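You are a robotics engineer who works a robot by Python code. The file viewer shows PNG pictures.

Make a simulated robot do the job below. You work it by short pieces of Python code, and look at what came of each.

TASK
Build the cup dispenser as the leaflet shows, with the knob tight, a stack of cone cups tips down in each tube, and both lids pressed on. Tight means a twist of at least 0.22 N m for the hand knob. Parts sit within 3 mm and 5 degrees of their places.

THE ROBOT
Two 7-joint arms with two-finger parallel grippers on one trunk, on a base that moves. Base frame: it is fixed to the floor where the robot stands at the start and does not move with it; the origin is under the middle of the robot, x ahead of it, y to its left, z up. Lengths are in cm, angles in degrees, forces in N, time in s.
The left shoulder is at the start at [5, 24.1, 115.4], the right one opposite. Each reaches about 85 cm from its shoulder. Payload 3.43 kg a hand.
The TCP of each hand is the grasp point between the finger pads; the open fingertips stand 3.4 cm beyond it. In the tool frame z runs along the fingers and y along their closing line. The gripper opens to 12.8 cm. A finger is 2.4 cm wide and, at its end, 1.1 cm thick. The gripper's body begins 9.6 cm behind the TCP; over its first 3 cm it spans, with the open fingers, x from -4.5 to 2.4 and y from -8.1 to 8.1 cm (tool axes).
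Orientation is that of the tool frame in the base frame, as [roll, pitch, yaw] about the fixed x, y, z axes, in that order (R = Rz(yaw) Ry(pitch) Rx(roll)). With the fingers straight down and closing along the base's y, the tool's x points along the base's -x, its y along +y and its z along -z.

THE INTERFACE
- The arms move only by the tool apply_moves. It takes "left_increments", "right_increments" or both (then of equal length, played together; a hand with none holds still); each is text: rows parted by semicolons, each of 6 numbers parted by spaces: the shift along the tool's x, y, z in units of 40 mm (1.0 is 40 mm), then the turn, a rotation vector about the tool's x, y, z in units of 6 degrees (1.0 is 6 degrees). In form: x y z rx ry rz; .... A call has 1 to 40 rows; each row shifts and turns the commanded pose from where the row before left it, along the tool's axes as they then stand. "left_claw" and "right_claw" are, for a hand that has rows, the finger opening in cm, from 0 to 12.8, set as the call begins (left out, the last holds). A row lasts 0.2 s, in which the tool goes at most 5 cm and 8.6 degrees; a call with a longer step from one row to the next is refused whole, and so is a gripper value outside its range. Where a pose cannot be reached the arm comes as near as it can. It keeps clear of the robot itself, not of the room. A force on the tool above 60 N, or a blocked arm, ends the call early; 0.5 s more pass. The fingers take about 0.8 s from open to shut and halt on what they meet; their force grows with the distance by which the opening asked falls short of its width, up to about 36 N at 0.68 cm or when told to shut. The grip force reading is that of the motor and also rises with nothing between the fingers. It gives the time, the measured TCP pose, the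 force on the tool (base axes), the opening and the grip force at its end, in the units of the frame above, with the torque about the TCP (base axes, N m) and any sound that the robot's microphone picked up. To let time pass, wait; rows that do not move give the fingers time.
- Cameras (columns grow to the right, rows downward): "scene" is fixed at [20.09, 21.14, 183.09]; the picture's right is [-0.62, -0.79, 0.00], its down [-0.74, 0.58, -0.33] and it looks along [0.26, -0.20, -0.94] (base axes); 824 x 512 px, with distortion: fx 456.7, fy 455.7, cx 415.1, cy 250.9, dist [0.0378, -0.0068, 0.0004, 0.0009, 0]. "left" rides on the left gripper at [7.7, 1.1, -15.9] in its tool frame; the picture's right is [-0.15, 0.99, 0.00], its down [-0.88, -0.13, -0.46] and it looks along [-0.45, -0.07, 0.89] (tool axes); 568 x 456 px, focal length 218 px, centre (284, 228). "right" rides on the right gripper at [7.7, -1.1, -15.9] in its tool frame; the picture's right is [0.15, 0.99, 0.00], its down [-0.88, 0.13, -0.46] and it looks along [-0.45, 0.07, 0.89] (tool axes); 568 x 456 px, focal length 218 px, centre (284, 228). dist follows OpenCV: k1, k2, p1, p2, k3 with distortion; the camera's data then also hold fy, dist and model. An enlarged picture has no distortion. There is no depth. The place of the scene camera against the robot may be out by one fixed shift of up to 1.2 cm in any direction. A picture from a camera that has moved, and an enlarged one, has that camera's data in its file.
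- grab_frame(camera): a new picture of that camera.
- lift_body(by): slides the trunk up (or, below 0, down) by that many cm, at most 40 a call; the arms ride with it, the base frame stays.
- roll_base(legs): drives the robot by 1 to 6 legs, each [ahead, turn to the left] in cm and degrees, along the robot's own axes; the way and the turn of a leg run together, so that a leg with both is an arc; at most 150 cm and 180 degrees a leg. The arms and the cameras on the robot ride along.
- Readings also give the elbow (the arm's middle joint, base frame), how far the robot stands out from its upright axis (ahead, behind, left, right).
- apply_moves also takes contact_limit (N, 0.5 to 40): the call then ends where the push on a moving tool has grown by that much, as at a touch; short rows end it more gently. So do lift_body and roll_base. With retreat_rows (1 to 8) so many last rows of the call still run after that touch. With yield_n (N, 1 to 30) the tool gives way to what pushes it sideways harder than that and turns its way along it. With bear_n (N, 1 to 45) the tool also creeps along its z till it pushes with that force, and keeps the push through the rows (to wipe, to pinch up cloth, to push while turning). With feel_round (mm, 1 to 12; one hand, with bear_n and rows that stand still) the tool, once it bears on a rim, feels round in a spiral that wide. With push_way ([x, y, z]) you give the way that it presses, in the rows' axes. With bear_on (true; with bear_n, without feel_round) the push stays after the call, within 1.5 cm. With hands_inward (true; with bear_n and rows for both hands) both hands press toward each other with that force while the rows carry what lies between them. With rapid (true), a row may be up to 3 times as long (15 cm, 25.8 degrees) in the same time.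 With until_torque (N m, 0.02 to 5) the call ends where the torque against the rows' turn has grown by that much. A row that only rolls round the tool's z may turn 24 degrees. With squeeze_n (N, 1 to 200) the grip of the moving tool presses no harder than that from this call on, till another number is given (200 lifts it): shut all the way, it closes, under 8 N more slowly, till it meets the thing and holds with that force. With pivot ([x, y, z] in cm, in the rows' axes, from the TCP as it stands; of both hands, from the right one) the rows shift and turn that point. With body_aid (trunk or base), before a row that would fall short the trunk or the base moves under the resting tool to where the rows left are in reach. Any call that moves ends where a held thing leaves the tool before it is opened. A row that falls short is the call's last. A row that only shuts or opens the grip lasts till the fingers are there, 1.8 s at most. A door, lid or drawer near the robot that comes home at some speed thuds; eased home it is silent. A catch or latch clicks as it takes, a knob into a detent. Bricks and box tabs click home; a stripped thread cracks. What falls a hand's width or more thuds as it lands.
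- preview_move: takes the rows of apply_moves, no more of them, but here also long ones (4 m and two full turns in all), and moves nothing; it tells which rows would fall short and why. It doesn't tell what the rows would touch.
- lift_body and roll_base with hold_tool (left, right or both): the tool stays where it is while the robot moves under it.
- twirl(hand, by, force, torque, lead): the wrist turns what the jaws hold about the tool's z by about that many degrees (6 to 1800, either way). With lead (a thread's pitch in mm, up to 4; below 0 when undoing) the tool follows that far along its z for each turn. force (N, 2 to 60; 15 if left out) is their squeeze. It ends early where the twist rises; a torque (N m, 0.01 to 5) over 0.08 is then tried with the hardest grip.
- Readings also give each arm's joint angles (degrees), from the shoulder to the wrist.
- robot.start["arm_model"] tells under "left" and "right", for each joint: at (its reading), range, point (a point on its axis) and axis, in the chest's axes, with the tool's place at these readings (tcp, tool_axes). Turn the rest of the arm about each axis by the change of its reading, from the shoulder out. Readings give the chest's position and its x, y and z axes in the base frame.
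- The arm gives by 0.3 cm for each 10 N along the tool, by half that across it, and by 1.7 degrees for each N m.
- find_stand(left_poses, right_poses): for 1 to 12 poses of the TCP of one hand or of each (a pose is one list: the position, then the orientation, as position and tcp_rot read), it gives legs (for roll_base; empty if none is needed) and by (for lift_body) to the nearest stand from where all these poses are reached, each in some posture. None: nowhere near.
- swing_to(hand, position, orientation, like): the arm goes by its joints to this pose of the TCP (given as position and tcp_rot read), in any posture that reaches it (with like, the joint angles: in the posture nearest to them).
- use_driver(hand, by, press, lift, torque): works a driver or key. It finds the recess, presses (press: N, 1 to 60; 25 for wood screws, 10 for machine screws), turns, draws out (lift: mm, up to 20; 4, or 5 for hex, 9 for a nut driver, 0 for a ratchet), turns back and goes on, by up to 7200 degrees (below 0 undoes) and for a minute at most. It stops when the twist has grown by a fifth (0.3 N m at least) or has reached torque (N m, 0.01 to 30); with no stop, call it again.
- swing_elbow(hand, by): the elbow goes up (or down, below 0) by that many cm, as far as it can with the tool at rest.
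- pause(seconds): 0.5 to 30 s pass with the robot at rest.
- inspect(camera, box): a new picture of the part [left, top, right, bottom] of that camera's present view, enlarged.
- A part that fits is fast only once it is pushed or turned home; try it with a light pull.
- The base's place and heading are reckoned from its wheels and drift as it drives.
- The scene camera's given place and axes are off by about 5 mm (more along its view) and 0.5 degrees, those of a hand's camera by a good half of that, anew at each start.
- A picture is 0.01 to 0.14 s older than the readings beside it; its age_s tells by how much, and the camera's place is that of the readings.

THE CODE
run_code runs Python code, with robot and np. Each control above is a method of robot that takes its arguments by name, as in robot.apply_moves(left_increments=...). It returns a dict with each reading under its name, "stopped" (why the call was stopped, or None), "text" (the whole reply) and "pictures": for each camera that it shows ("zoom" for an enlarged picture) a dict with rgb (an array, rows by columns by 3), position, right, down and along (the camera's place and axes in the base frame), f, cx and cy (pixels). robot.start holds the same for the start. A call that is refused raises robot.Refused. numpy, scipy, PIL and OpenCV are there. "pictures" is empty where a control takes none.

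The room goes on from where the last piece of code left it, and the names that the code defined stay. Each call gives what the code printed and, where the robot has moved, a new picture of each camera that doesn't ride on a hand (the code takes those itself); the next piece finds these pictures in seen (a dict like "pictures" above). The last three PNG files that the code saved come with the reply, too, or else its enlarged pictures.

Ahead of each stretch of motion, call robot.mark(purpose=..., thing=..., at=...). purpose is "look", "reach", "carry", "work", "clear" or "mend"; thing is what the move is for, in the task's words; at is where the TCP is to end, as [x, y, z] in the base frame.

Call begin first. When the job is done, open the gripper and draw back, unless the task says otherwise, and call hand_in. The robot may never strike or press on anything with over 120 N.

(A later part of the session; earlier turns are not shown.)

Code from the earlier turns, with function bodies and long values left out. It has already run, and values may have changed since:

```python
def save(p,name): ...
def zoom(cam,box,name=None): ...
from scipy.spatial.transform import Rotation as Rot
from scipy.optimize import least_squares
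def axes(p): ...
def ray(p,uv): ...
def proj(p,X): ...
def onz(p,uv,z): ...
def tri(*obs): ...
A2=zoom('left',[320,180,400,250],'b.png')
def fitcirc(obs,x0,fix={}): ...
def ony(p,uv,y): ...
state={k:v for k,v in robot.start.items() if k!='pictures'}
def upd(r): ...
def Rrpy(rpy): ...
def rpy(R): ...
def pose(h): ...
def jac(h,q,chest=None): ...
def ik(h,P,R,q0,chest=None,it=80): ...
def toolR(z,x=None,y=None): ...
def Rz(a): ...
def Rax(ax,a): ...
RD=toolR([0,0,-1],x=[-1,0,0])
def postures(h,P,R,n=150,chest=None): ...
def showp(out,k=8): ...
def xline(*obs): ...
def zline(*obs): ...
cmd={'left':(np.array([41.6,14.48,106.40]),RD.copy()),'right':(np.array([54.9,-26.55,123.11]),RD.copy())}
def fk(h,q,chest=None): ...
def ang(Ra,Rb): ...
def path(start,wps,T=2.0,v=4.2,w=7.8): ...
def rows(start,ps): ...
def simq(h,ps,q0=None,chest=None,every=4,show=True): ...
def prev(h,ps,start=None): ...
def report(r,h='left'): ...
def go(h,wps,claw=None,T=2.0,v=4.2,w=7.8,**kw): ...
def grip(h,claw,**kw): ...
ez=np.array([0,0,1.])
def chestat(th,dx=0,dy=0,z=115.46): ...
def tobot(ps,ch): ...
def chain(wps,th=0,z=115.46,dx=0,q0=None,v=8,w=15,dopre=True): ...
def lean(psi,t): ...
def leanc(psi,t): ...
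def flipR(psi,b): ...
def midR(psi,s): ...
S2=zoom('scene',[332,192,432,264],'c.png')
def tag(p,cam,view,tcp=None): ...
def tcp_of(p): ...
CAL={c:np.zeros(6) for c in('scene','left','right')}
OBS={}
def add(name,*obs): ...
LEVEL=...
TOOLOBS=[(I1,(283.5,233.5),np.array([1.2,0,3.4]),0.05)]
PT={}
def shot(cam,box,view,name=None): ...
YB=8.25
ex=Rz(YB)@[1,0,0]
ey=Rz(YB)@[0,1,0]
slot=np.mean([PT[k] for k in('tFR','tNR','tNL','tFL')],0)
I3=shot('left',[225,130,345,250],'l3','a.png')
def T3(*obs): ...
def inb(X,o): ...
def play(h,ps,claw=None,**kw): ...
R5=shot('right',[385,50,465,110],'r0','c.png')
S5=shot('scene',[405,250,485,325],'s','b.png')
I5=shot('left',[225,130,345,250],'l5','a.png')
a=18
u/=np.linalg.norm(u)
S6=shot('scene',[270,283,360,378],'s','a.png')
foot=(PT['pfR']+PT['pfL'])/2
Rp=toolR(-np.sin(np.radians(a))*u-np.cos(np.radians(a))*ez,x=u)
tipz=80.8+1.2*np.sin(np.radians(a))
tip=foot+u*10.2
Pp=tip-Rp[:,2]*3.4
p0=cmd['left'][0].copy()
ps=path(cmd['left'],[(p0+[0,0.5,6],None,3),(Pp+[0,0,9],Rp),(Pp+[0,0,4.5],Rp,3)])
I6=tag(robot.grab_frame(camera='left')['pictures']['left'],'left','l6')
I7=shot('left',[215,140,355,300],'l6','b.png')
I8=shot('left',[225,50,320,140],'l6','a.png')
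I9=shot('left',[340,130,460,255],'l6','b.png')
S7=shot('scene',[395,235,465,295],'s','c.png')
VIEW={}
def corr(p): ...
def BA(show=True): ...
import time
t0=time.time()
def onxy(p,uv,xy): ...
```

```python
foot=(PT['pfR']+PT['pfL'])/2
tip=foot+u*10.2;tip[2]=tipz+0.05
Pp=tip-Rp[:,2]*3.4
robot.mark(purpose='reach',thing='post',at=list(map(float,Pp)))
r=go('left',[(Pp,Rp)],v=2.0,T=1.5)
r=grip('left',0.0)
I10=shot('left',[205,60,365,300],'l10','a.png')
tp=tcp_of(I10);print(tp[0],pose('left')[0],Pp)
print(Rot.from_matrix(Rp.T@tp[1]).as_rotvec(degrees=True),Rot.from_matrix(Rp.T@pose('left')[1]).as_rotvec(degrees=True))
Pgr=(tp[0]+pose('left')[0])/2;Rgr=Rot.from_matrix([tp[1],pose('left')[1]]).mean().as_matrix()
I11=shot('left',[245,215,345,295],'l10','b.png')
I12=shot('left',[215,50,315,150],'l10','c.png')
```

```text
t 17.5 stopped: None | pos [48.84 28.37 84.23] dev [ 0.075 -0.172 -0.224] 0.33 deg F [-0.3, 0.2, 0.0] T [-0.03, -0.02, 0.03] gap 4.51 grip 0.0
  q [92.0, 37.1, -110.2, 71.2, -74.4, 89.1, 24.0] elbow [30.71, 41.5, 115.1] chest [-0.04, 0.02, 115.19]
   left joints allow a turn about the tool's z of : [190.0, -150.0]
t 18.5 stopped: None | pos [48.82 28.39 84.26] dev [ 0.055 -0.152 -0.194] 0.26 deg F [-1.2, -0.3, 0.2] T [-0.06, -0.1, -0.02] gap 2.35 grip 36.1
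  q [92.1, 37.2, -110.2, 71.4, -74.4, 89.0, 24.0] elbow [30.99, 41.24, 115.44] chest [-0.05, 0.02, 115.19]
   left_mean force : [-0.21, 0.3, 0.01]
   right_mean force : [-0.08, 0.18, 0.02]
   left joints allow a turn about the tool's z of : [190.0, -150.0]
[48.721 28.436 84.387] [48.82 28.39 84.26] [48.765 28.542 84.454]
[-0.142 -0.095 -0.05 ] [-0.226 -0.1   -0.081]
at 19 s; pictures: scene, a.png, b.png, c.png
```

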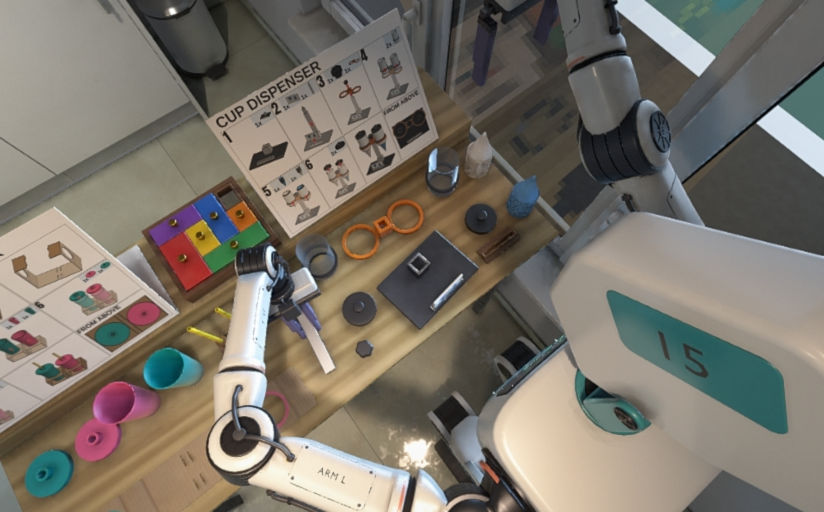

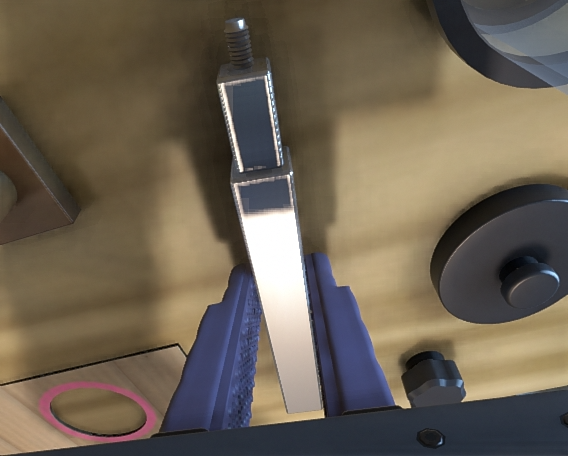

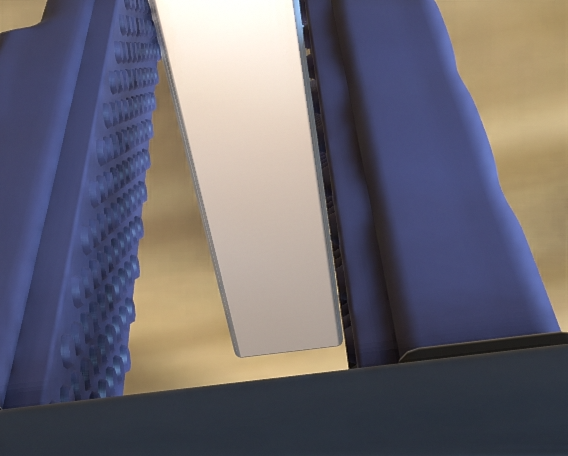

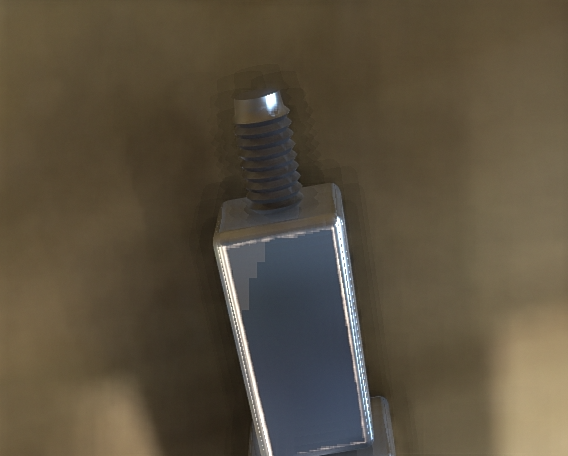

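```python
ZT=80.25
sock=np.mean([PT[k] for k in('sFR','sNR','sNL','sFL')],0);print(sock)
def cyl(c,r,z0,z1):
    c=np.array(c[:2],float)
    def f(P):
        a=np.linalg.norm(P[:,:2]-c,axis=1)-r;b=np.maximum(z0-P[:,2],P[:,2]-z1)
        return np.hypot(np.maximum(a,0),np.maximum(b,0))+np.minimum(np.maximum(a,b),0)
    return f
def box(c,half,yaw=0):
    c=np.array(c,float);M=Rz(yaw)
    def f(P):
        q=np.abs((P-c)@M)-half
        return np.linalg.norm(np.maximum(q,0),axis=1)+np.minimum(q.max(1),0)
    return f
def leaflet(P):
    n=np.array([-np.sin(np.radians(55)),0,np.cos(np.radians(55))]);return np.maximum((P-[65,0,88.3])@n,88.3-P[:,2])
OB={'table':box([48,35,ZT-2],[17,66.5,2]),'shelf':box([75,35,84],[11,66.5,4.3]),'leaflet':leaflet,'window':lambda P:P[:,1]+41.3,
'base':box([41.25,0.55,80.8],[6.9,9.9,0.55],YB),'socket':box([sock[0],sock[1],83.4],[1.8,1.8,2.15],YB),'sign':box([slot[0],slot[1],84],[0.7,5,2.6],YB),
'holder':box([37.5,-17.9,81],[2,5.2,1.0]),'lidL':cyl([45.1,17.2],3.8,80,81.6),'lidLk':cyl([45.1,17.2],1.1,80,83.15),'lidR':cyl([45.06,-18.87],3.8,80,81.6),'lidRk':cyl([45.06,-18.87],1.1,80,83.15),
'knob':cyl([36.93,21.64],2.1,80,83),'tubeL':cyl([58.8,18.0],3.6,80,92.4),'tubeR':cyl([58.5,-17.5],3.6,80,92.4),
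'white':cyl([56.95,-27.6],3.1,80,87.5),'whitec':cyl([56.95,-27.6],1.6,80,96),'blue':cyl([42.1,-28.75],3.1,80,87.5),'bluec':cyl([42.1,-28.75],1.6,80,96),
'straw1':cyl([56.2,38.6],0.6,80,100.3),'straw2':cyl([56.1,44.2],0.6,80,100.3),'cups':box([56,70,86],[5,20,7]),'bracket':box([57.5,1.35,81.9],[4.5,10.8,1.7],-6.4)}
def grid(xs,ys,zs): return np.array([[x,y,z] for x in xs for y in ys for z in zs],float)
def handpts(gap,h='left'):
    s=1 if h=='left' else -1;g=gap/2
    fing=np.vstack([grid([-1.2,0,1.2],[-g,g,-g-1.1,g+1.1],np.linspace(-1,3.4,5)),grid([-1.2,1.2],[-g,g,-g-2.0,g+2.0],np.linspace(-9.6,-1.5,7))])
    body=grid([-4.5,-1,2.4],np.linspace(-8.1,8.1,9),[-9.6,-12.6,-15.5])
    cam=grid([5.6,9.9],[1.1*s-2.2,1.1*s+2.2],[-14.6,-19.5])
    return {'finger':fing,'body':body,'cam':cam}
def clear(ps,gap,held=None,skip=(),h='left',q0=None,chest=None,arm=True,top=6):
    hp=handpts(gap,h)
    if held is not None:hp['held']=held
    Q=simq(h,ps,q0,chest,show=False) if arm else None;out={}
    for i,(p,R) in enumerate(ps):
        parts={k:(v@R.T+p,0) for k,v in hp.items()}
        if arm:
            pts=fk(h,Q[i],chest)[2]
            parts['wrist']=(np.linspace(p-R[:,2]*17,pts[5],4),5.0);parts['forearm']=(np.linspace(pts[5],pts[3],10),4.5);parts['elbow']=(pts[3][None],6.5);parts['upper']=(np.linspace(pts[3],pts[1],8),5.5)
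        for k,(P,rad) in parts.items():
            for n,f in OB.items():
                if n in skip:continue
                d=f(P).min()-rad
                if d<out.get((k,n),(99,))[0]:out[(k,n)]=(round(float(d),1),i)
    print('rows',len(ps),sorted(out.items(),key=lambda kv:kv[1])[:top]);return Q
F_t=Rgr.T@(np.array([foot[0],foot[1],81.3])-Pgr);print(F_t);F_t[1]=0
u_t=Rgr.T@u;print(u_t);u_t[1]=0;u_t/=np.linalg.norm(u_t)
Mt=np.array([u_t,[0,1,0],np.cross(u_t,[0,1,0])]).T
Rq=np.array([ez,-ex,np.cross(ez,-ex)]).T@Mt.T
Pq=np.array([sock[0],sock[1],sock[2]+0.9])-Rq@F_t
print(Rq,Pq)
held=np.array([F_t+u_t*s+Mt@[0,y,z] for s in np.linspace(0,20.9,12) for y in(-1.2,1.2) for z in(-1.2,1.2)])
ps=path(cmd['left'],[(Pp+[-1,0,7],Rp,3),(Pq+[0,3,4.5],Rq),(Pq,Rq,2.5)],T=2.5)
Q=clear(ps[2:],2.4,held,top=8);print(np.round(Q[-1]));print(prev('left',ps))
```

```text
[44.182  0.973 85.526]
[-9.776 -0.159  6.375]
[ 0.951  0.002 -0.311]
[[ 0.045 -0.99   0.136]
 [-0.307 -0.143 -0.941]
 [ 0.951  0.    -0.311]] [43.748  3.965 97.698]
rows 20 [(('held', 'tubeL'), (-0.1, 3)), (('held', 'socket'), (0.9, 19)), (('body', 'straw1'), (2.5, 0)), (('held', 'knob'), (3.1, 7)), (('held', 'lidLk'), (3.9, 10)), (('held', 'leaflet'), (4.1, 0)), (('held', 'lidL'), (4.5, 8)), (('held', 'table'), (4.7, 0))]
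[ 66.  58. -80. 113. -44.  30. -67.]
every row is in reach
at 19 s; pictures: scene
```

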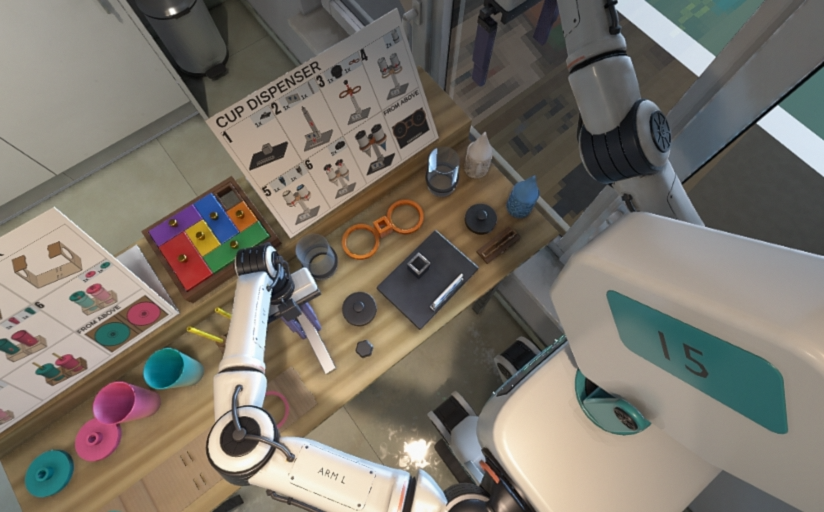

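```python
Rmid=Rax(np.cross(u,ez),15)@Rp
ps=path(cmd['left'],[(Pp+[0,0,2.5],Rp,2.5),(Pp+[-4,0,12],Rmid),(Pq+[0,2,4.0],Rq),(Pq,Rq,2.5)],T=2.0)
Q=clear(ps[2:],2.4,held,top=6);print(np.round(Q[-1]));pv=prev('left',ps);print(pv)
hp=[min(OB['tubeL'](held@R.T+p)) for p,R in ps];print(min(hp))
if min(hp)>2.5 and pv.startswith('every'):
    robot.mark(purpose='carry',thing='post',at=list(map(float,Pq-[0,0,5.1])))
    r=play('left',ps)
    I13=shot('left',[245,215,345,295],'l13','a.png')
    S8=shot('scene',[385,225,465,295],'s','b.png')
    R8=shot('right',[390,75,480,147],'r0','c.png')
```

```text
rows 19 [(('held', 'socket'), (0.9, 18)), (('body', 'straw1'), (3.8, 0)), (('held', 'tubeL'), (4.6, 0)), (('held', 'knob'), (4.7, 7)), (('held', 'table'), (5.0, 0)), (('held', 'base'), (5.1, 18))]
[ 68.  58. -83. 113. -42.  29. -69.]
every row is in reach
4.522204785628617
t 23.0 stopped: None | pos [43.89  4.03 97.54] dev [ 0.142  0.065 -0.158] 0.41 deg F [0.2, 0.3, -3.2] T [0.06, 0.04, -0.02] gap 2.35 grip 36.2
  q [67.5, 57.9, -82.3, 112.7, -43.1, 29.0, -68.1] elbow [22.02, 49.35, 108.56] chest [0.02, 0.09, 115.25]
   left joints allow a turn about the tool's z of : [120.0, -310.0]
at 23 s; pictures: scene, a.png, b.png, c.png
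```

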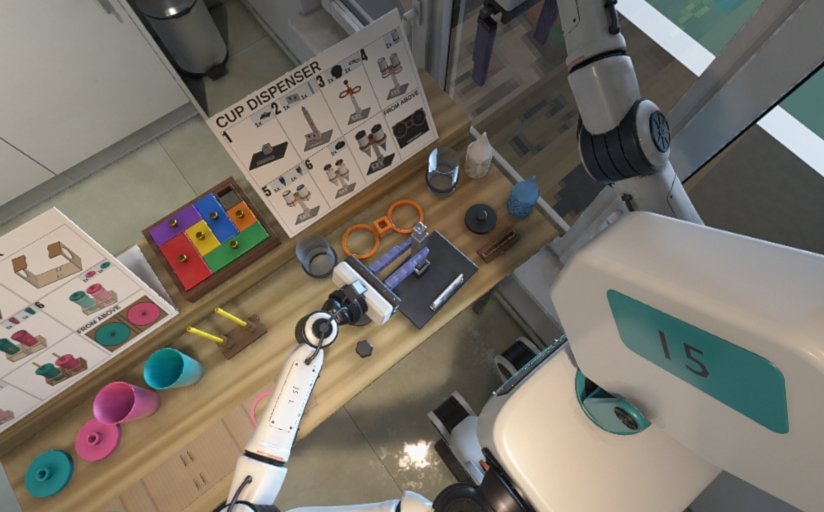

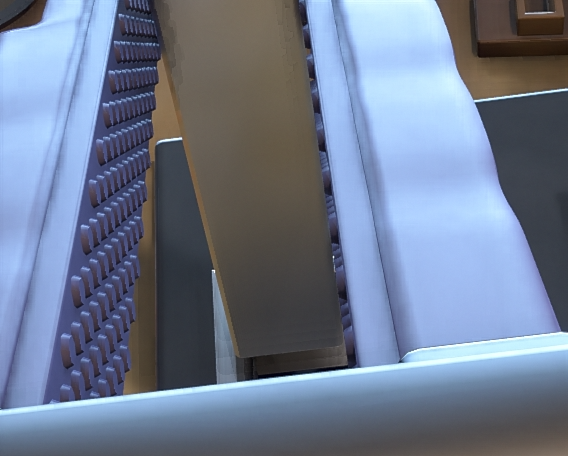

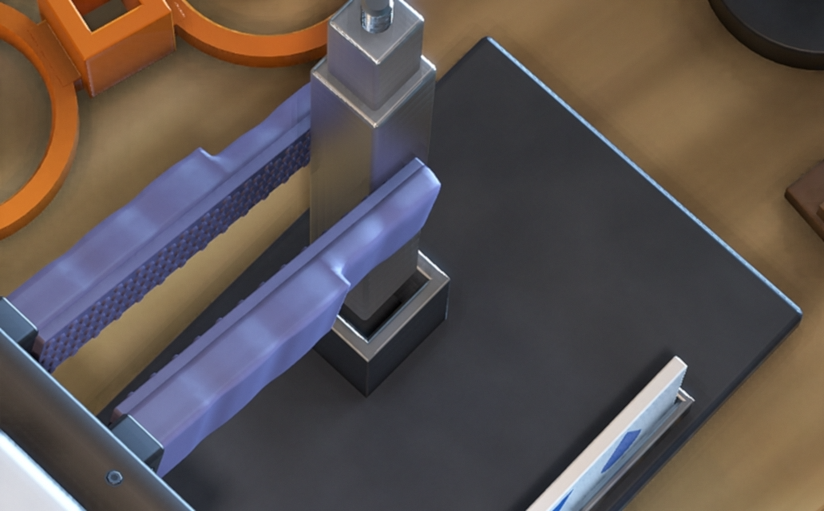

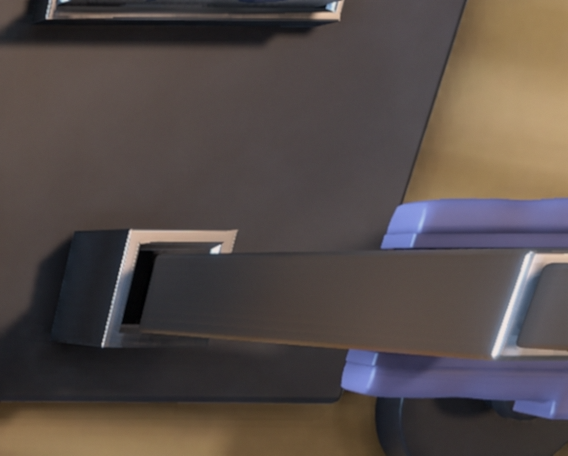

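```python
RB=Rz(YB)
def fitpose(obs,x0,prior=(5,5,5,20,20,20),show=True):
    """obs: (pic,uv,local point); local axes = base plate axes"""
    cp=[corr(p) for p,_,_ in obs];x0=np.array(x0,float)
    def res(v):
        R=RB@Rot.from_rotvec(np.radians(v[3:])).as_matrix();o=[]
        for q,(p,uv,L) in zip(cp,obs):
            X=x0+RB@v[:3]+R@np.array(L,float);o_,d=ray(q,uv);e=(X-o_)-d*((X-o_)@d);o+=list(e/0.04)
        return np.r_[o,v/np.array(prior)]
    s=least_squares(res,np.zeros(6))
    if show:print('offset(ex,ey,z)',s.x[:3],'rot',s.x[3:],'res',np.round(np.linalg.norm(s.fun[:-6].reshape(-1,3),axis=1)*0.04,2))
    return s.x
w=1.17;Lp=16.4
fitpose([(S8,(365,320),(-w,w,0)),(S8,(417,268),(-w,-w,0)),(S8,(374,128),(-w,w,Lp)),(S8,(436,66),(-w,-w,Lp)),(S8,(311,69),(w,w,Lp)),
 (R8,(158,254),(-w,-w,0)),(R8,(140,331),(w,-w,0)),(R8,(529,252),(-w,-w,Lp)),(R8,(494,358),(w,-w,Lp)),(I13,(237,357),(w,w,0)),(I13,(342,345),(-w,w,0))],sock)
W=1.8
fitpose([(S8,(368,362),(-W,W,0)),(S8,(449,279),(-W,-W,0)),(R8,(131,230),(-W,-W,0)),(R8,(103,348),(W,-W,0)),(R8,(238,230),(-W,W,0)),(I13,(212,270),(W,-W,0))],sock,prior=(5,5,5,.1,.1,.3))
print(Rot.from_matrix(tcp_of(I13)[1]@Rq.T).as_rotvec(degrees=True)@RB,(tcp_of(I13)[0]-Pq)@RB)
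```

```text
offset(ex,ey,z) [0.163 0.009 0.966] rot [ 0.422 -0.178 -1.143] res [0.05 0.02 0.03 0.09 0.04 0.05 0.08 0.09 0.09 0.04 0.1 ]
offset(ex,ey,z) [0.026 0.019 0.096] rot [-0.009 -0.017  0.09 ] res [0.09 0.03 0.04 0.03 0.04 0.15]
[ 0.186 -0.004  0.134] [ 0.205 -0.09  -0.179]
at 23 s; pictures: none, as the robot has not moved
```

```python
Rq1=Rax(ex,-0.3)@Rq
Pq1=(Pq+Rq@F_t)-0.14*ex-Rq1@F_t
robot.mark(purpose='carry',thing='post',at=list(map(float,Pq1-[0,0,5.1])))
r=go('left',[(Pq1-[0,0,0.3],Rq1,0.35),(Pq1-[0,0,1.6],Rq1,0.35),(Pq1-[0,0,5.7],Rq1,0.5)],T=1,contact_limit=9)
print('went',Pq1-pose('left')[0])
S9=shot('scene',[385,215,465,285],'s','b.png')
R9=shot('right',[390,75,480,147],'r0','c.png')
```

```text
t 26.6 stopped: stopped in row 15 (left hand): the force on the tool changed by as much as was asked; the commanded pose now lies on the row's line, as far along as the tool got | pos [43.62  3.98 92.64] dev [ 0.019 -0.024  0.658] 0.61 deg F [0.1, -0.6, -0.5] T [0.07, 0.02, -0.01] gap 2.35 grip 36.6
  q [58.1, 56.2, -79.6, 109.3, -41.5, 28.4, -77.7] elbow [21.32, 48.63, 105.49] chest [0.0, 0.09, 115.25]
   left joints allow a turn about the tool's z of : [110.0, -320.0]
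   stopped in row 15 (left hand) : the force on the tool changed by as much as was asked; the commanded pose now lies on the row's line, as far along as the tool got
  cmd now [43.601  4.004 92.712] fit 0.15
went [-0.019  0.024  5.042]
at 27 s; pictures: scene, b.png, c.png
```

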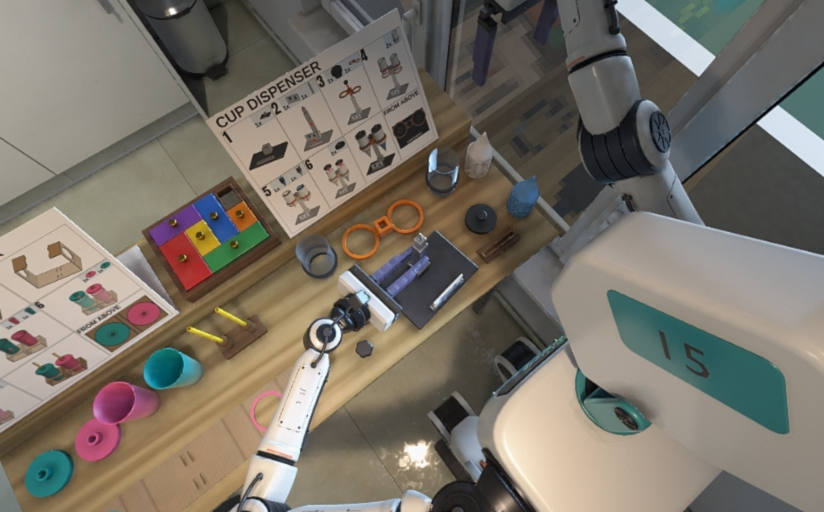

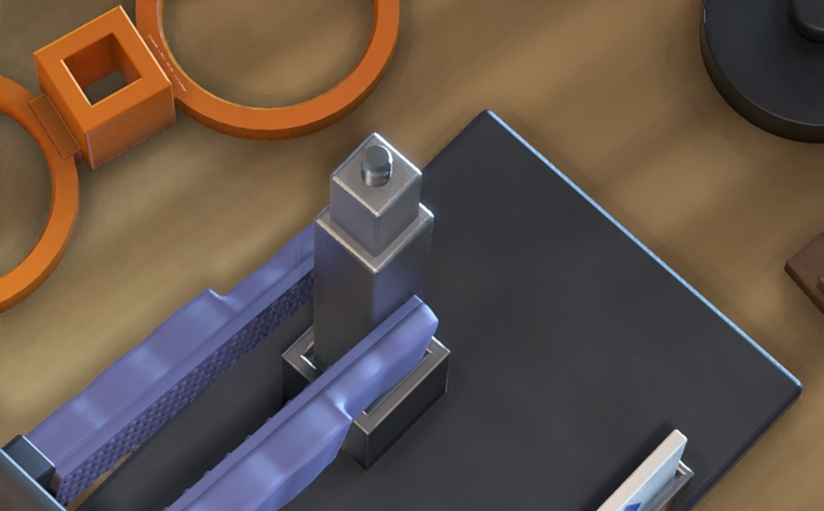

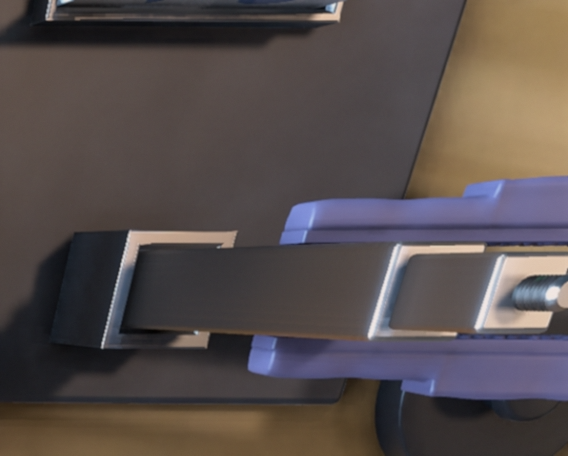

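```python
p0=cmd['left'][0].copy();z0=pose('left')[0][2]
robot.mark(purpose='work',thing='post',at=list(map(float,p0)))
r=go('left',[(p0-[0,0,0.9],None,0.2)],T=1,contact_limit=20)
print('sank',z0-pose('left')[0][2])
S10=shot('scene',[385,215,465,285],'s','b.png')
R10=shot('right',[405,85,495,157],'r0','c.png')
I14=shot('left',[215,50,315,150],'l14','a.png')
```

```text
t 27.9 stopped: None | pos [43.71  4.09 92.59] dev [0.109 0.086 0.778] 0.62 deg F [-0.4, 2.7, 17.2] T [-0.08, 0.07, -0.01] gap 2.37 grip 35.6
  q [57.2, 55.8, -78.7, 108.3, -40.7, 29.3, -78.7] elbow [21.05, 48.62, 105.43] chest [-0.24, 0.09, 115.24]
   left joints allow a turn about the tool's z of : [110.0, -320.0]
sank 0.04999999999999716
at 28 s; pictures: scene, b.png, c.png, a.png
```

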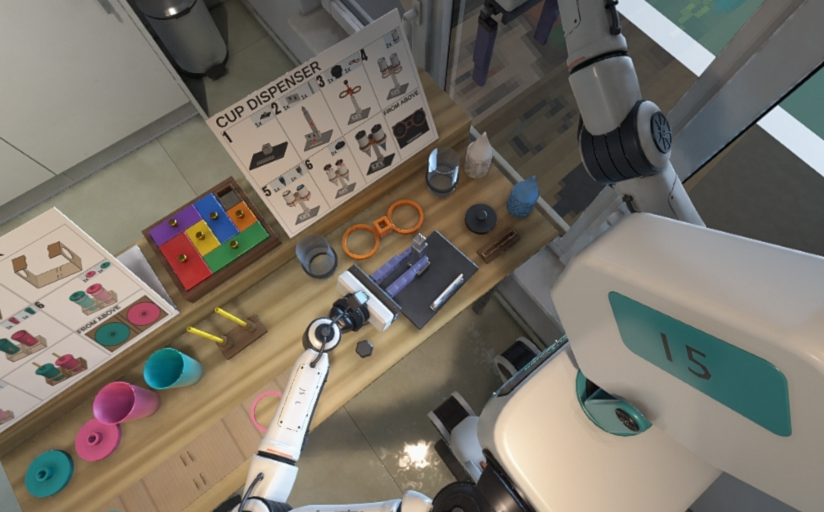

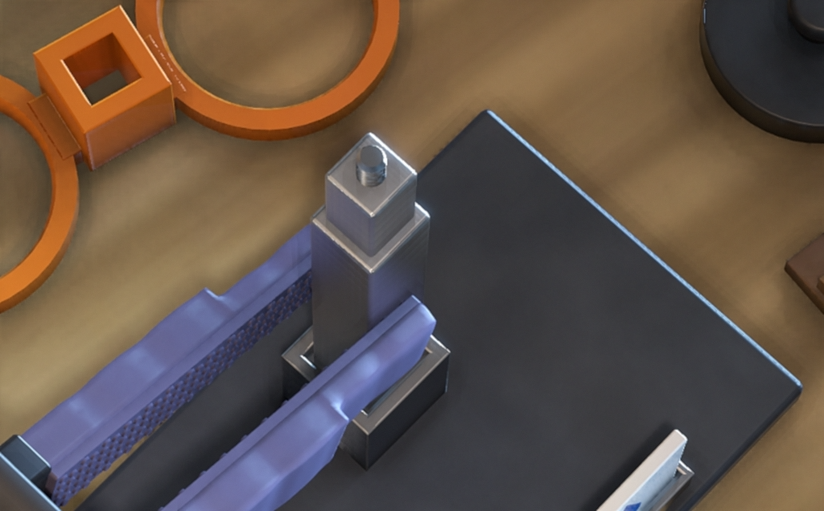

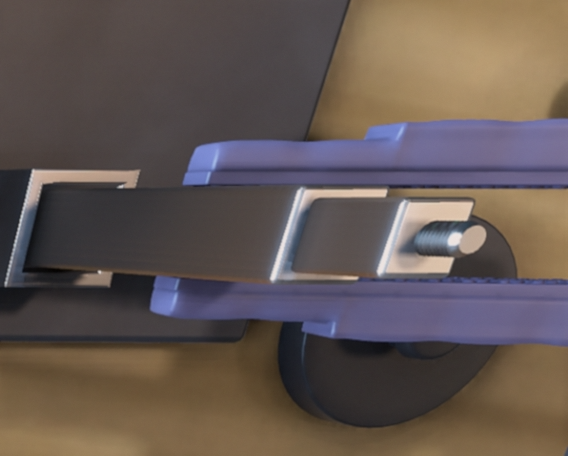

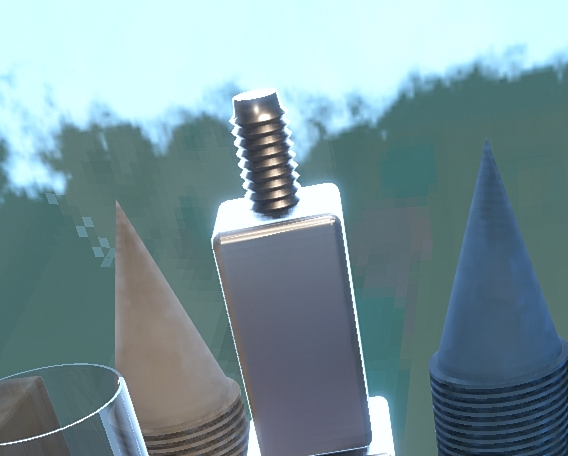

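```python
I15=shot('left',[150,65,270,190],'l14','a.png')
I16=shot('left',[265,65,385,170],'l14','b.png')
hub=np.mean([PT[k] for k in('hNR','hNL','hFL','hFR','iNR','iNL','iFL','iFR')],0);print(hub)
print('rings',fitcirc([(corr(S2),[(129,352),(160,272),(255,226),(330,247),(392,345),(350,437),(260,472),(170,443)])],[58,7,81.3,4.5],fix={'z':81.3}),
 fitcirc([(corr(S2),[(448,165),(485,90),(578,54),(668,88),(705,175),(665,258),(575,290),(500,265)])],[57,-5,81.3,4.5],fix={'z':81.3}))
print([np.degrees(np.arctan2(*(PT[a_]-PT[b_])[[1,0]])) for a_,b_ in(('hFR','hNR'),('hFL','hNL'),('hNL','hNR'),('hFL','hFR'))])
OB['post']=box([sock[0],sock[1],91.5],[1.2,1.2,11],YB)
Rbk=Rz(90-6.8)@RD
Pbk=np.array([hub[0],hub[1],81.3+3.4])
p0=cmd['left'][0].copy()
ps=path(cmd['left'],[(p0+[0,0,0.8]+5.5*ey,None,3),(np.array([54,7,99]),Rax(ex,-25)@Rbk),(Pbk+[0,0,9],Rbk),(Pbk+[0,0,4.5],Rbk,3)],T=2.0)
Q=clear(ps[2:],5.5,top=8);print(np.round(Q[-1]));pv=prev('left',ps);print(pv)
```

```text
[57.511  1.348 83.565]
rings (array([58.123,  7.57 , 81.3  ,  4.4  ]), 0.046) (array([56.762, -4.797, 81.3  ,  4.395]), 0.021)
[np.float64(-6.972697321593897), np.float64(-5.587372200771622), np.float64(82.8170095965509), np.float64(82.82378500152758)]
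rows 13 [(('finger', 'leaflet'), (1.9, 11)), (('finger', 'bracket'), (2.2, 12)), (('finger', 'post'), (2.5, 3)), (('finger', 'shelf'), (2.5, 11)), (('body', 'post'), (3.5, 9)), (('body', 'tubeL'), (4.3, 1)), (('body', 'leaflet'), (5.1, 12)), (('finger', 'table'), (5.6, 12))]
[  94.   -1. -105.   47.  -77.   81.  -50.]
every row is in reach
at 28 s; pictures: scene, a.png, b.png
```

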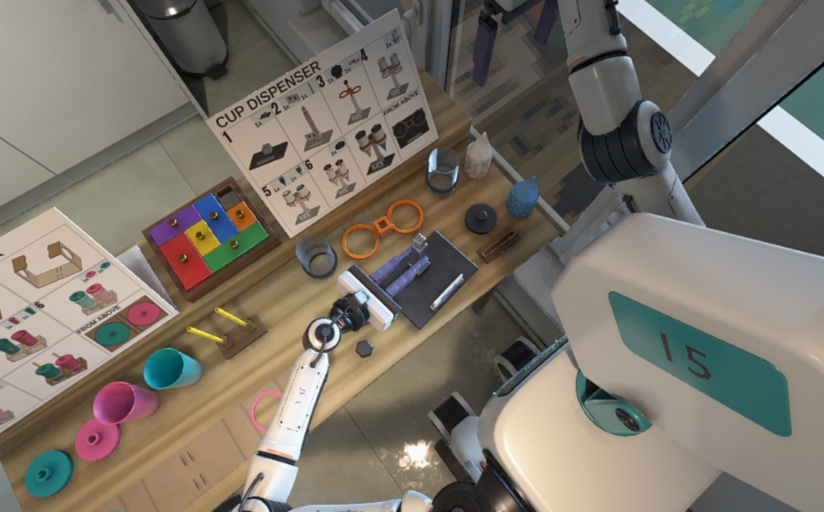

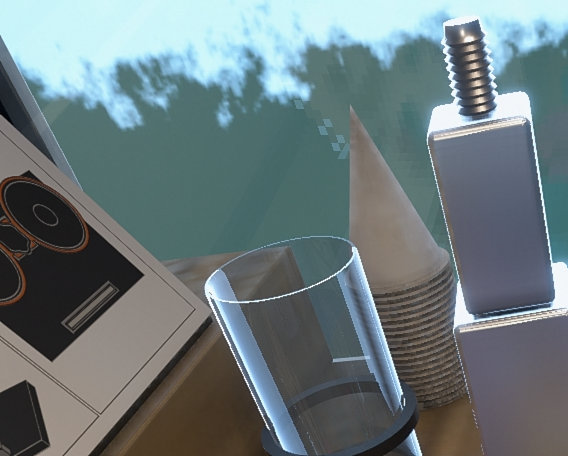

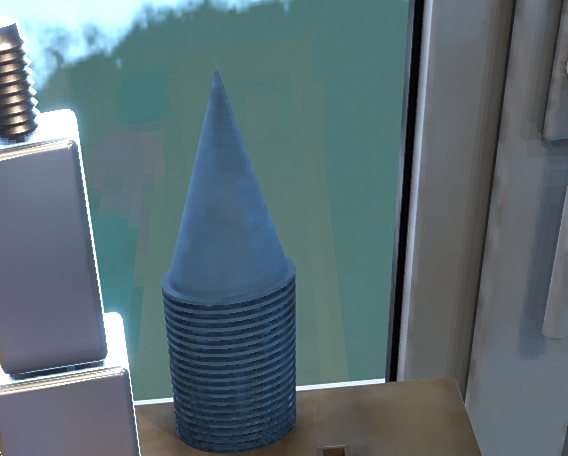

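```python
p0=cmd['left'][0].copy()
robot.mark(purpose='clear',thing='post',at=list(map(float,p0+[0,0,0.8]+5.5*ey)))
r=play('left',[(p0+[0,0,0.75],cmd['left'][1]),(p0+[0,0,0.8],cmd['left'][1]),(p0+[0,0,0.8],cmd['left'][1])],claw=5.0)
assert state['left_finger_gap']>3.5
robot.mark(purpose='reach',thing='ring bracket',at=list(map(float,Pbk)))
ps=path(cmd['left'],[(p0+[0,0,0.8]+5.5*ey,None,3),(np.array([54.5,7.5,99]),Rax(ex,-25)@Rbk),(Pbk+[0,0,9],Rbk),(Pbk+[0,0,4.0],Rbk,3)],T=2.0)
r=play('left',ps)
I17=shot('left',[210,130,360,260],'l17','a.png')
S11=shot('scene',[385,215,465,285],'s','b.png')
R11=shot('right',[405,85,495,157],'r0','c.png')
print(tcp_of(I17)[0])
```

```text
t 28.7 stopped: None | pos [43.54  3.99 92.61] dev [-0.061 -0.014 -0.002] 0.17 deg F [0.3, 0.6, 0.9] T [-0.03, -0.01, -0.01] gap 4.99 grip 0.1
  q [58.0, 56.1, -79.6, 109.1, -41.7, 28.9, -77.5] elbow [21.11, 48.82, 105.41] chest [-0.12, 0.06, 115.32]
   left joints allow a turn about the tool's z of : [110.0, -320.0]
t 32.3 stopped: None | pos [57.44  1.34 88.49] dev [-0.071 -0.008 -0.21 ] 0.36 deg F [0.2, 0.0, 0.4] T [-0.03, 0.0, -0.02] gap 4.99 grip 0.1
  q [92.4, -0.5, -103.9, 48.2, -79.0, 81.5, -49.3] elbow [36.14, 21.66, 116.28] chest [0.0, 0.13, 115.4]
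   left joints allow a turn about the tool's z of : [120.0, -220.0]
[57.427  1.553 88.515]
at 32 s; pictures: scene, a.png, b.png, c.png
```

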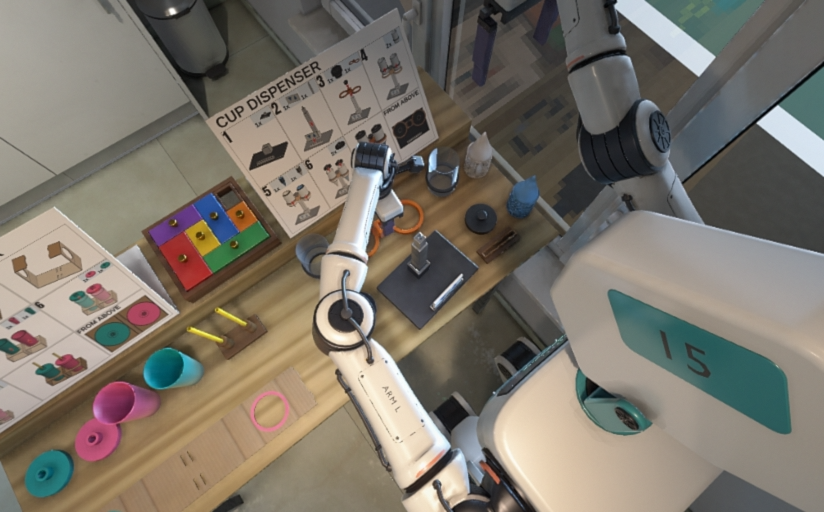

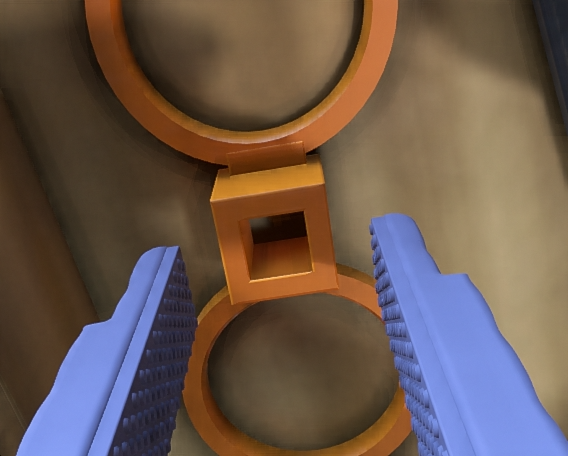

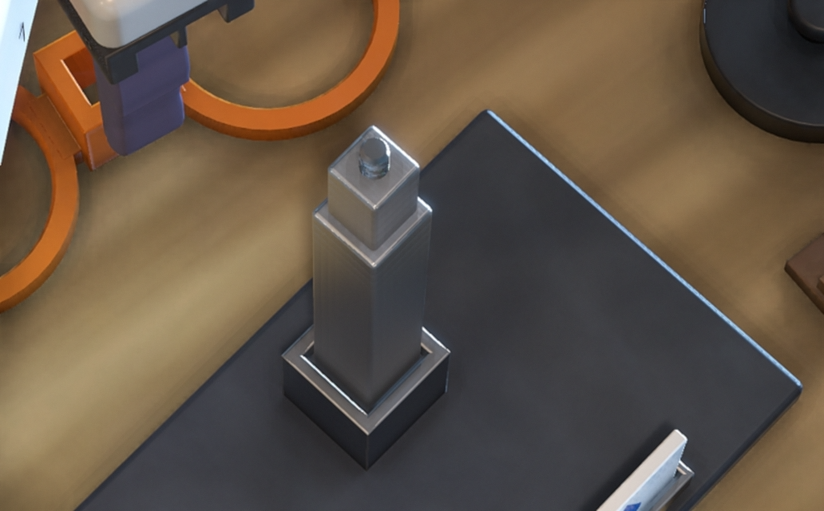

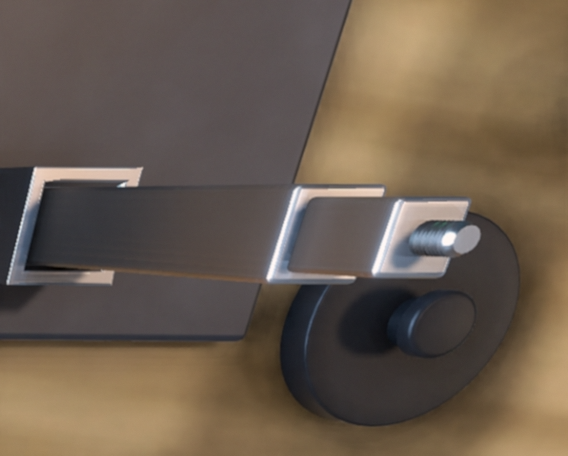

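```python
c=corr(I17)
H=[onz(c,uv,83.56) for uv in[(211,202),(325,183),(339,288),(231,305)]];print(np.array(H),np.mean(H,0))
Hi=[onz(c,uv,83.56) for uv in[(237,221),(303,211),(313,271),(250,281)]];print(np.array(Hi),np.mean(Hi,0))
R11['view']='r1'
for n,o in [('neckNL',[(S11,(375,209)),(R11,(471,200))]),('neckNR',[(S11,(420,165)),(R11,(398,201))]),('neckFR',[(S11,(373,125)),(R11,(373,276))]),('neckFL',[(S11,(328,166)),(R11,(444,276))]),
 ('shNL',[(S11,(374,266)),(R11,(384,186))]),('shNR',[(S11,(432,208)),(R11,(296,186))]),('shFL',[(S11,(313,211)),(R11,(352,282))]),('stud',[(S11,(374,150)),(R11,(467,239))]),
 ('sNL',[(S11,(368,435)),(R11,(143,167))]),('sNR',[(S11,(450,352)),(R11,(35,167))]),('sFL',[(S11,(282,356)),(R11,(112,284))])]:
    X,e=T3(*o);print(n,inb(X,sock),e)
```

```text
[[58.946 -0.452 83.56 ]
 [55.726 -0.128 83.56 ]
 [56.084  3.057 83.56 ]
 [59.339  2.736 83.56 ]] [57.524  1.303 83.56 ]
[[58.403  0.273 83.56 ]
 [56.518  0.487 83.56 ]
 [56.695  2.327 83.56 ]
 [58.569  2.141 83.56 ]] [57.546  1.307 83.56 ]
neckNL [ -0.885   0.836 101.456] [0.05, 0.05]
neckNR [ -0.865  -0.883 101.419] [0.04, 0.04]
neckFR [  0.791  -0.847 101.416] [0.06, 0.06]
neckFL [  0.797   0.832 101.507] [0.08, 0.08]
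shNL [-1.189  1.105 98.11 ] [0.07, 0.07]
shNR [-1.176 -1.195 98.122] [0.07, 0.07]
shFL [ 1.093  1.116 98.131] [0.07, 0.07]
stud [ -0.067   0.042 102.762] [0.06, 0.06]
sNL [-1.877  1.884 85.658] [0.04, 0.04]
sNR [-1.859 -1.78  85.663] [0.04, 0.04]
sFL [ 1.754  1.893 85.687] [0.04, 0.04]
at 32 s; pictures: none, as the robot has not moved
```

```python
hub=np.array([57.53,1.32,83.56])
Pbk=np.array([hub[0]+0.04,hub[1]-0.05,81.4+3.4+0.15])
robot.mark(purpose='reach',thing='ring bracket',at=list(map(float,Pbk)))
r=go('left',[(Pbk,Rbk)],v=2.0,T=1.5)
r=grip('left',0.0)
I18=shot('left',[230,140,340,240],'l18','a.png')
tp=tcp_of(I18);print(tp[0],pose('left')[0],Pbk)
print(Rot.from_matrix(Rbk.T@tp[1]).as_rotvec(degrees=True),Rot.from_matrix(Rbk.T@pose('left')[1]).as_rotvec(degrees=True))
```

```text
t 33.3 stopped: None | pos [57.53  1.21 84.88] dev [-0.04 -0.06 -0.07] 0.22 deg F [-0.7, 0.0, -0.1] T [0.0, -0.01, 0.03] gap 4.99 grip 0.1
  q [88.7, -1.8, -105.1, 45.7, -80.5, 78.6, -50.2] elbow [35.98, 21.06, 114.21] chest [0.01, 0.13, 115.4]
   left joints allow a turn about the tool's z of : [120.0, -220.0]
t 34.1 stopped: None | pos [57.52  1.21 84.89] dev [-0.05 -0.06 -0.06] 0.32 deg F [0.1, -0.4, 0.5] T [0.01, -0.01, 0.01] gap 3.18 grip 36.1
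  q [88.8, -1.8, -105.1, 45.8, -80.5, 78.6, -50.2] elbow [35.98, 21.06, 114.21] chest [0.0, 0.13, 115.4]
   left_mean force : [-0.1, -0.21, -0.37]
   right_mean force : [0.08, 0.02, 0.04]
   left joints allow a turn about the tool's z of : [120.0, -220.0]
[57.421  1.368 85.004] [57.52  1.21 84.89] [57.57  1.27 84.95]
[ 0.039 -0.318  0.084] [ 0.  -0.3  0.1]
at 34 s; pictures: scene, a.png
```

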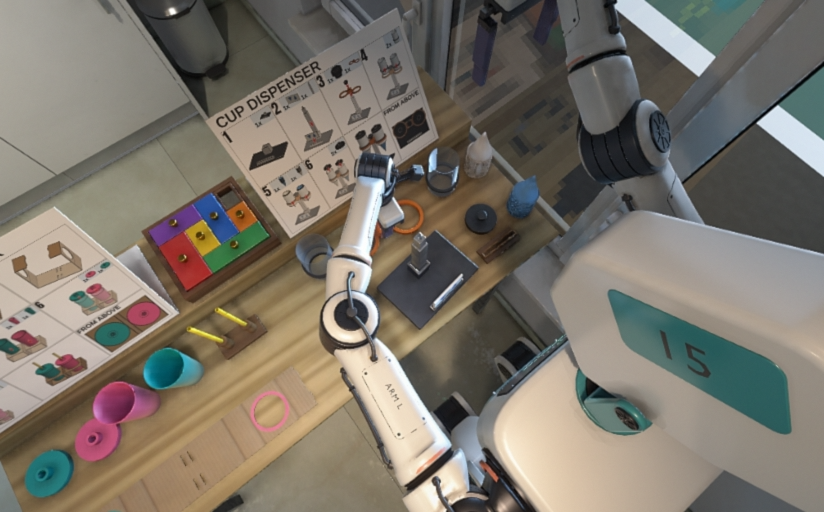

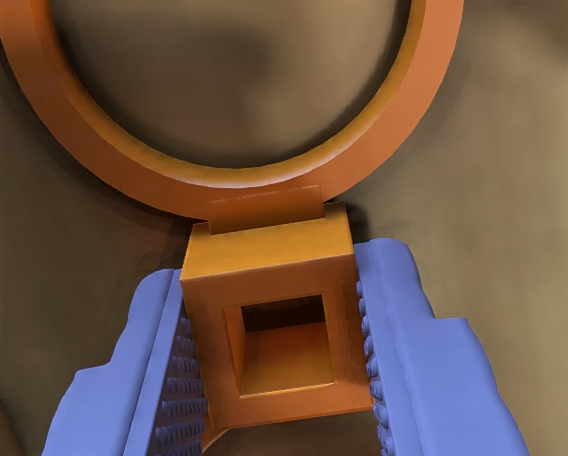

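```python
Rbk2=Rz(90+YB)@RD
dz=84.95-ZT
Pb2=np.array([sock[0],sock[1],101.75+dz])-0.04*ex-0.04*ey
held=np.array([[x,y,dz+z] for x in np.linspace(-10.6,10.6,9) for y in(-4.4,0,4.4) for z in(0,-1)])
ps=path(cmd['left'],[(Pbk+[0,0,3],Rbk,3),(np.array([54,1.2,Pb2[2]+2.5]),Rz(8)@Rbk),(Pb2+[0,0,2.8],Rbk2),(Pb2,Rbk2,1.5)],T=1.8)
Q=clear(ps[1:-4],3.2,held,skip=('bracket',),top=6);pv=prev('left',ps);print(pv)
for p,R in ps[-9:]:print(p-[sock[0],sock[1],dz])
```

```text
rows 8 [(('held', 'shelf'), (1.0, 0)), (('held', 'leaflet'), (1.5, 1)), (('held', 'post'), (1.9, 7)), (('finger', 'leaflet'), (2.6, 0)), (('held', 'tubeL'), (2.6, 0)), (('finger', 'shelf'), (3.1, 0))]
every row is in reach
[11.469  0.259 94.542]
[10.812  0.246 98.406]
[  9.989   0.228 102.076]
[  7.756   0.169 104.092]
[  4.087   0.068 104.425]
[  1.028  -0.016 104.233]
[ -0.034  -0.045 103.263]
[ -0.034  -0.045 102.15 ]
[ -0.034  -0.045 101.75 ]
at 34 s; pictures: scene
```

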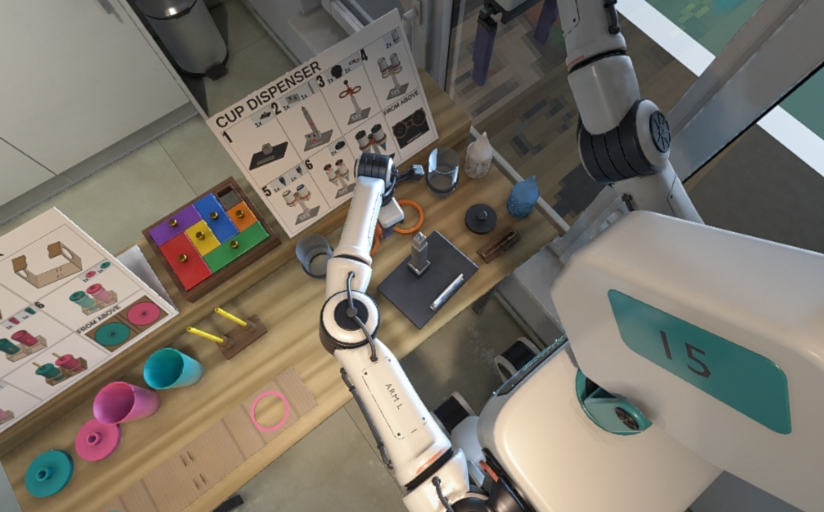

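```python
ps=path(cmd['left'],[(Pbk+[-0.3,0,3],Rbk,3),(np.array([53,1.2,Pb2[2]+3.0]),Rz(8)@Rbk),(Pb2+[0,0,3.2],Rbk2,3.2),(Pb2,Rbk2,1.1)],T=1.8)
robot.mark(purpose='carry',thing='ring bracket',at=list(map(float,Pb2-[0,0,3.75])))
r=play('left',ps)
I19=shot('left',[230,140,340,240],'l19','a.png')
S12=shot('scene',[385,210,465,280],'s','b.png')
R12=shot('right',[420,80,530,168],'r2','c.png')
print(tcp_of(I19)[0],Pb2)
```

```text
t 37.2 stopped: None | pos [ 44.07   0.85 106.34] dev [-0.078 -0.078 -0.11 ] 0.05 deg F [0.0, 0.2, -0.1] T [0.0, -0.01, 0.02] gap 3.18 grip 36.3
  q [115.3, 12.3, -96.3, 84.9, -65.5, 91.6, -10.3] elbow [33.14, 28.63, 128.31] chest [0.01, 0.13, 115.4]
   left joints allow a turn about the tool's z of : [160.0, -210.0]
[ 44.032   0.926 106.604] [ 44.148   0.928 106.45 ]
at 37 s; pictures: scene, a.png, b.png, c.png
```

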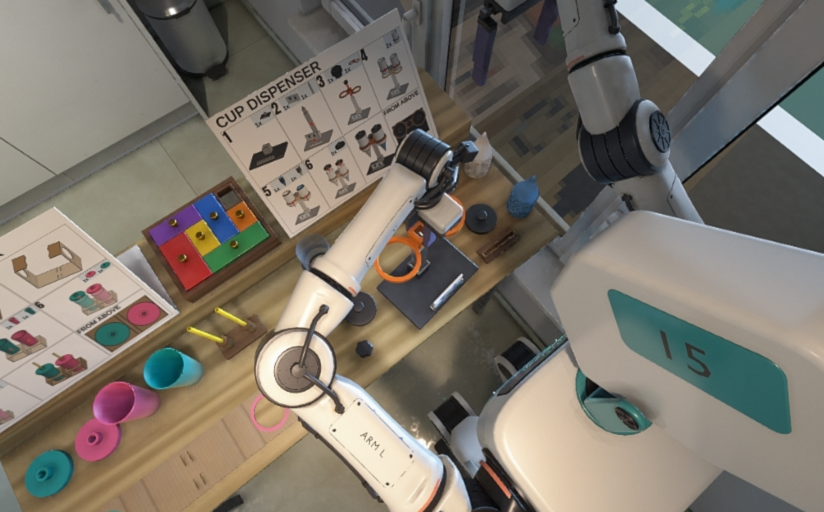

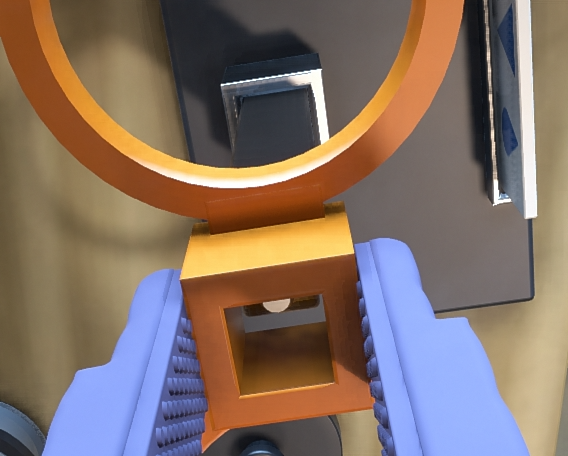

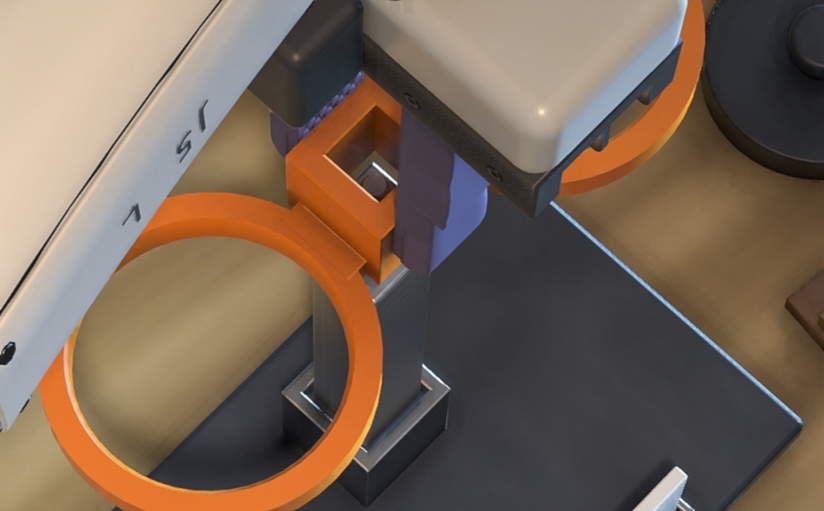

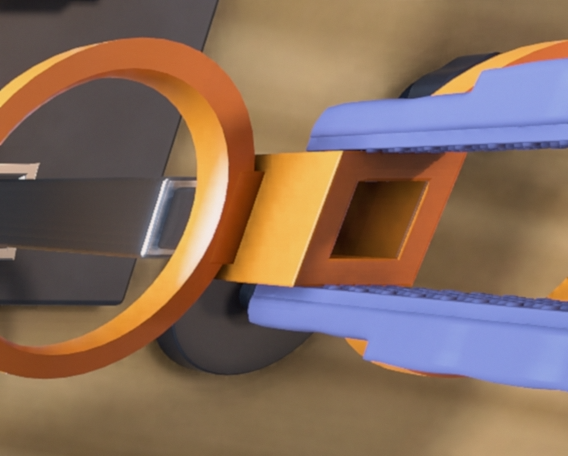

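```python
hh=3.3;W=1.61;wi=0.94
top=np.array([sock[0],sock[1],101.3])
x=fitpose([(I19,(181,280),(W,-W,hh)),(I19,(354,252),(-W,-W,hh)),(I19,(222,308),(wi,-wi,hh)),(I19,(322,294),(-wi,-wi,hh)),(I19,(334,382),(-wi,wi,hh)),(I19,(240,397),(wi,wi,hh)),
 (S12,(288,155),(W,W,hh)),(S12,(381,237),(-W,W,hh)),(S12,(325,156),(wi,wi,hh)),(S12,(379,202),(-wi,wi,hh)),(S12,(376,106),(wi,-wi,hh)),(S12,(380,283),(-W,W,0)),
 (R12,(342,152),(-W,-W,hh)),(R12,(467,153),(-W,W,hh)),(R12,(294,287),(W,-W,hh)),(R12,(413,286),(W,W,hh)),(R12,(357,181),(-wi,-wi,hh)),(R12,(429,181),(-wi,wi,hh)),(R12,(399,259),(wi,wi,hh)),(R12,(330,259),(wi,-wi,hh))],top,prior=(5,5,5,.3,.3,.3))
w=1.17
x=fitpose([(I19,(276,300),(0,0,1.33)),(R12,(164,178),(-w,-w,-3.3)),(R12,(141,257),(w,-w,-3.3)),(S12,(374,303),(-w,w,-3.3)),(S12,(373,162),(.85,-.85,0))],top,prior=(5,5,5,.1,.1,.1))
```

```text
offset(ex,ey,z) [-0.139  0.008  0.573] rot [ 0.172 -0.172  0.193] res [0.08 0.12 0.09 0.08 0.11 0.07 0.05 0.07 0.08 0.08 0.09 0.02 0.05 0.05 0.06 0.08 0.05 0.06 0.08 0.09]
offset(ex,ey,z) [-0.043 -0.031  0.1  ] rot [ 0.01   0.013 -0.011] res [0.05 0.04 0.09 0.09 0.06]
at 37 s; pictures: none, as the robot has not moved
```

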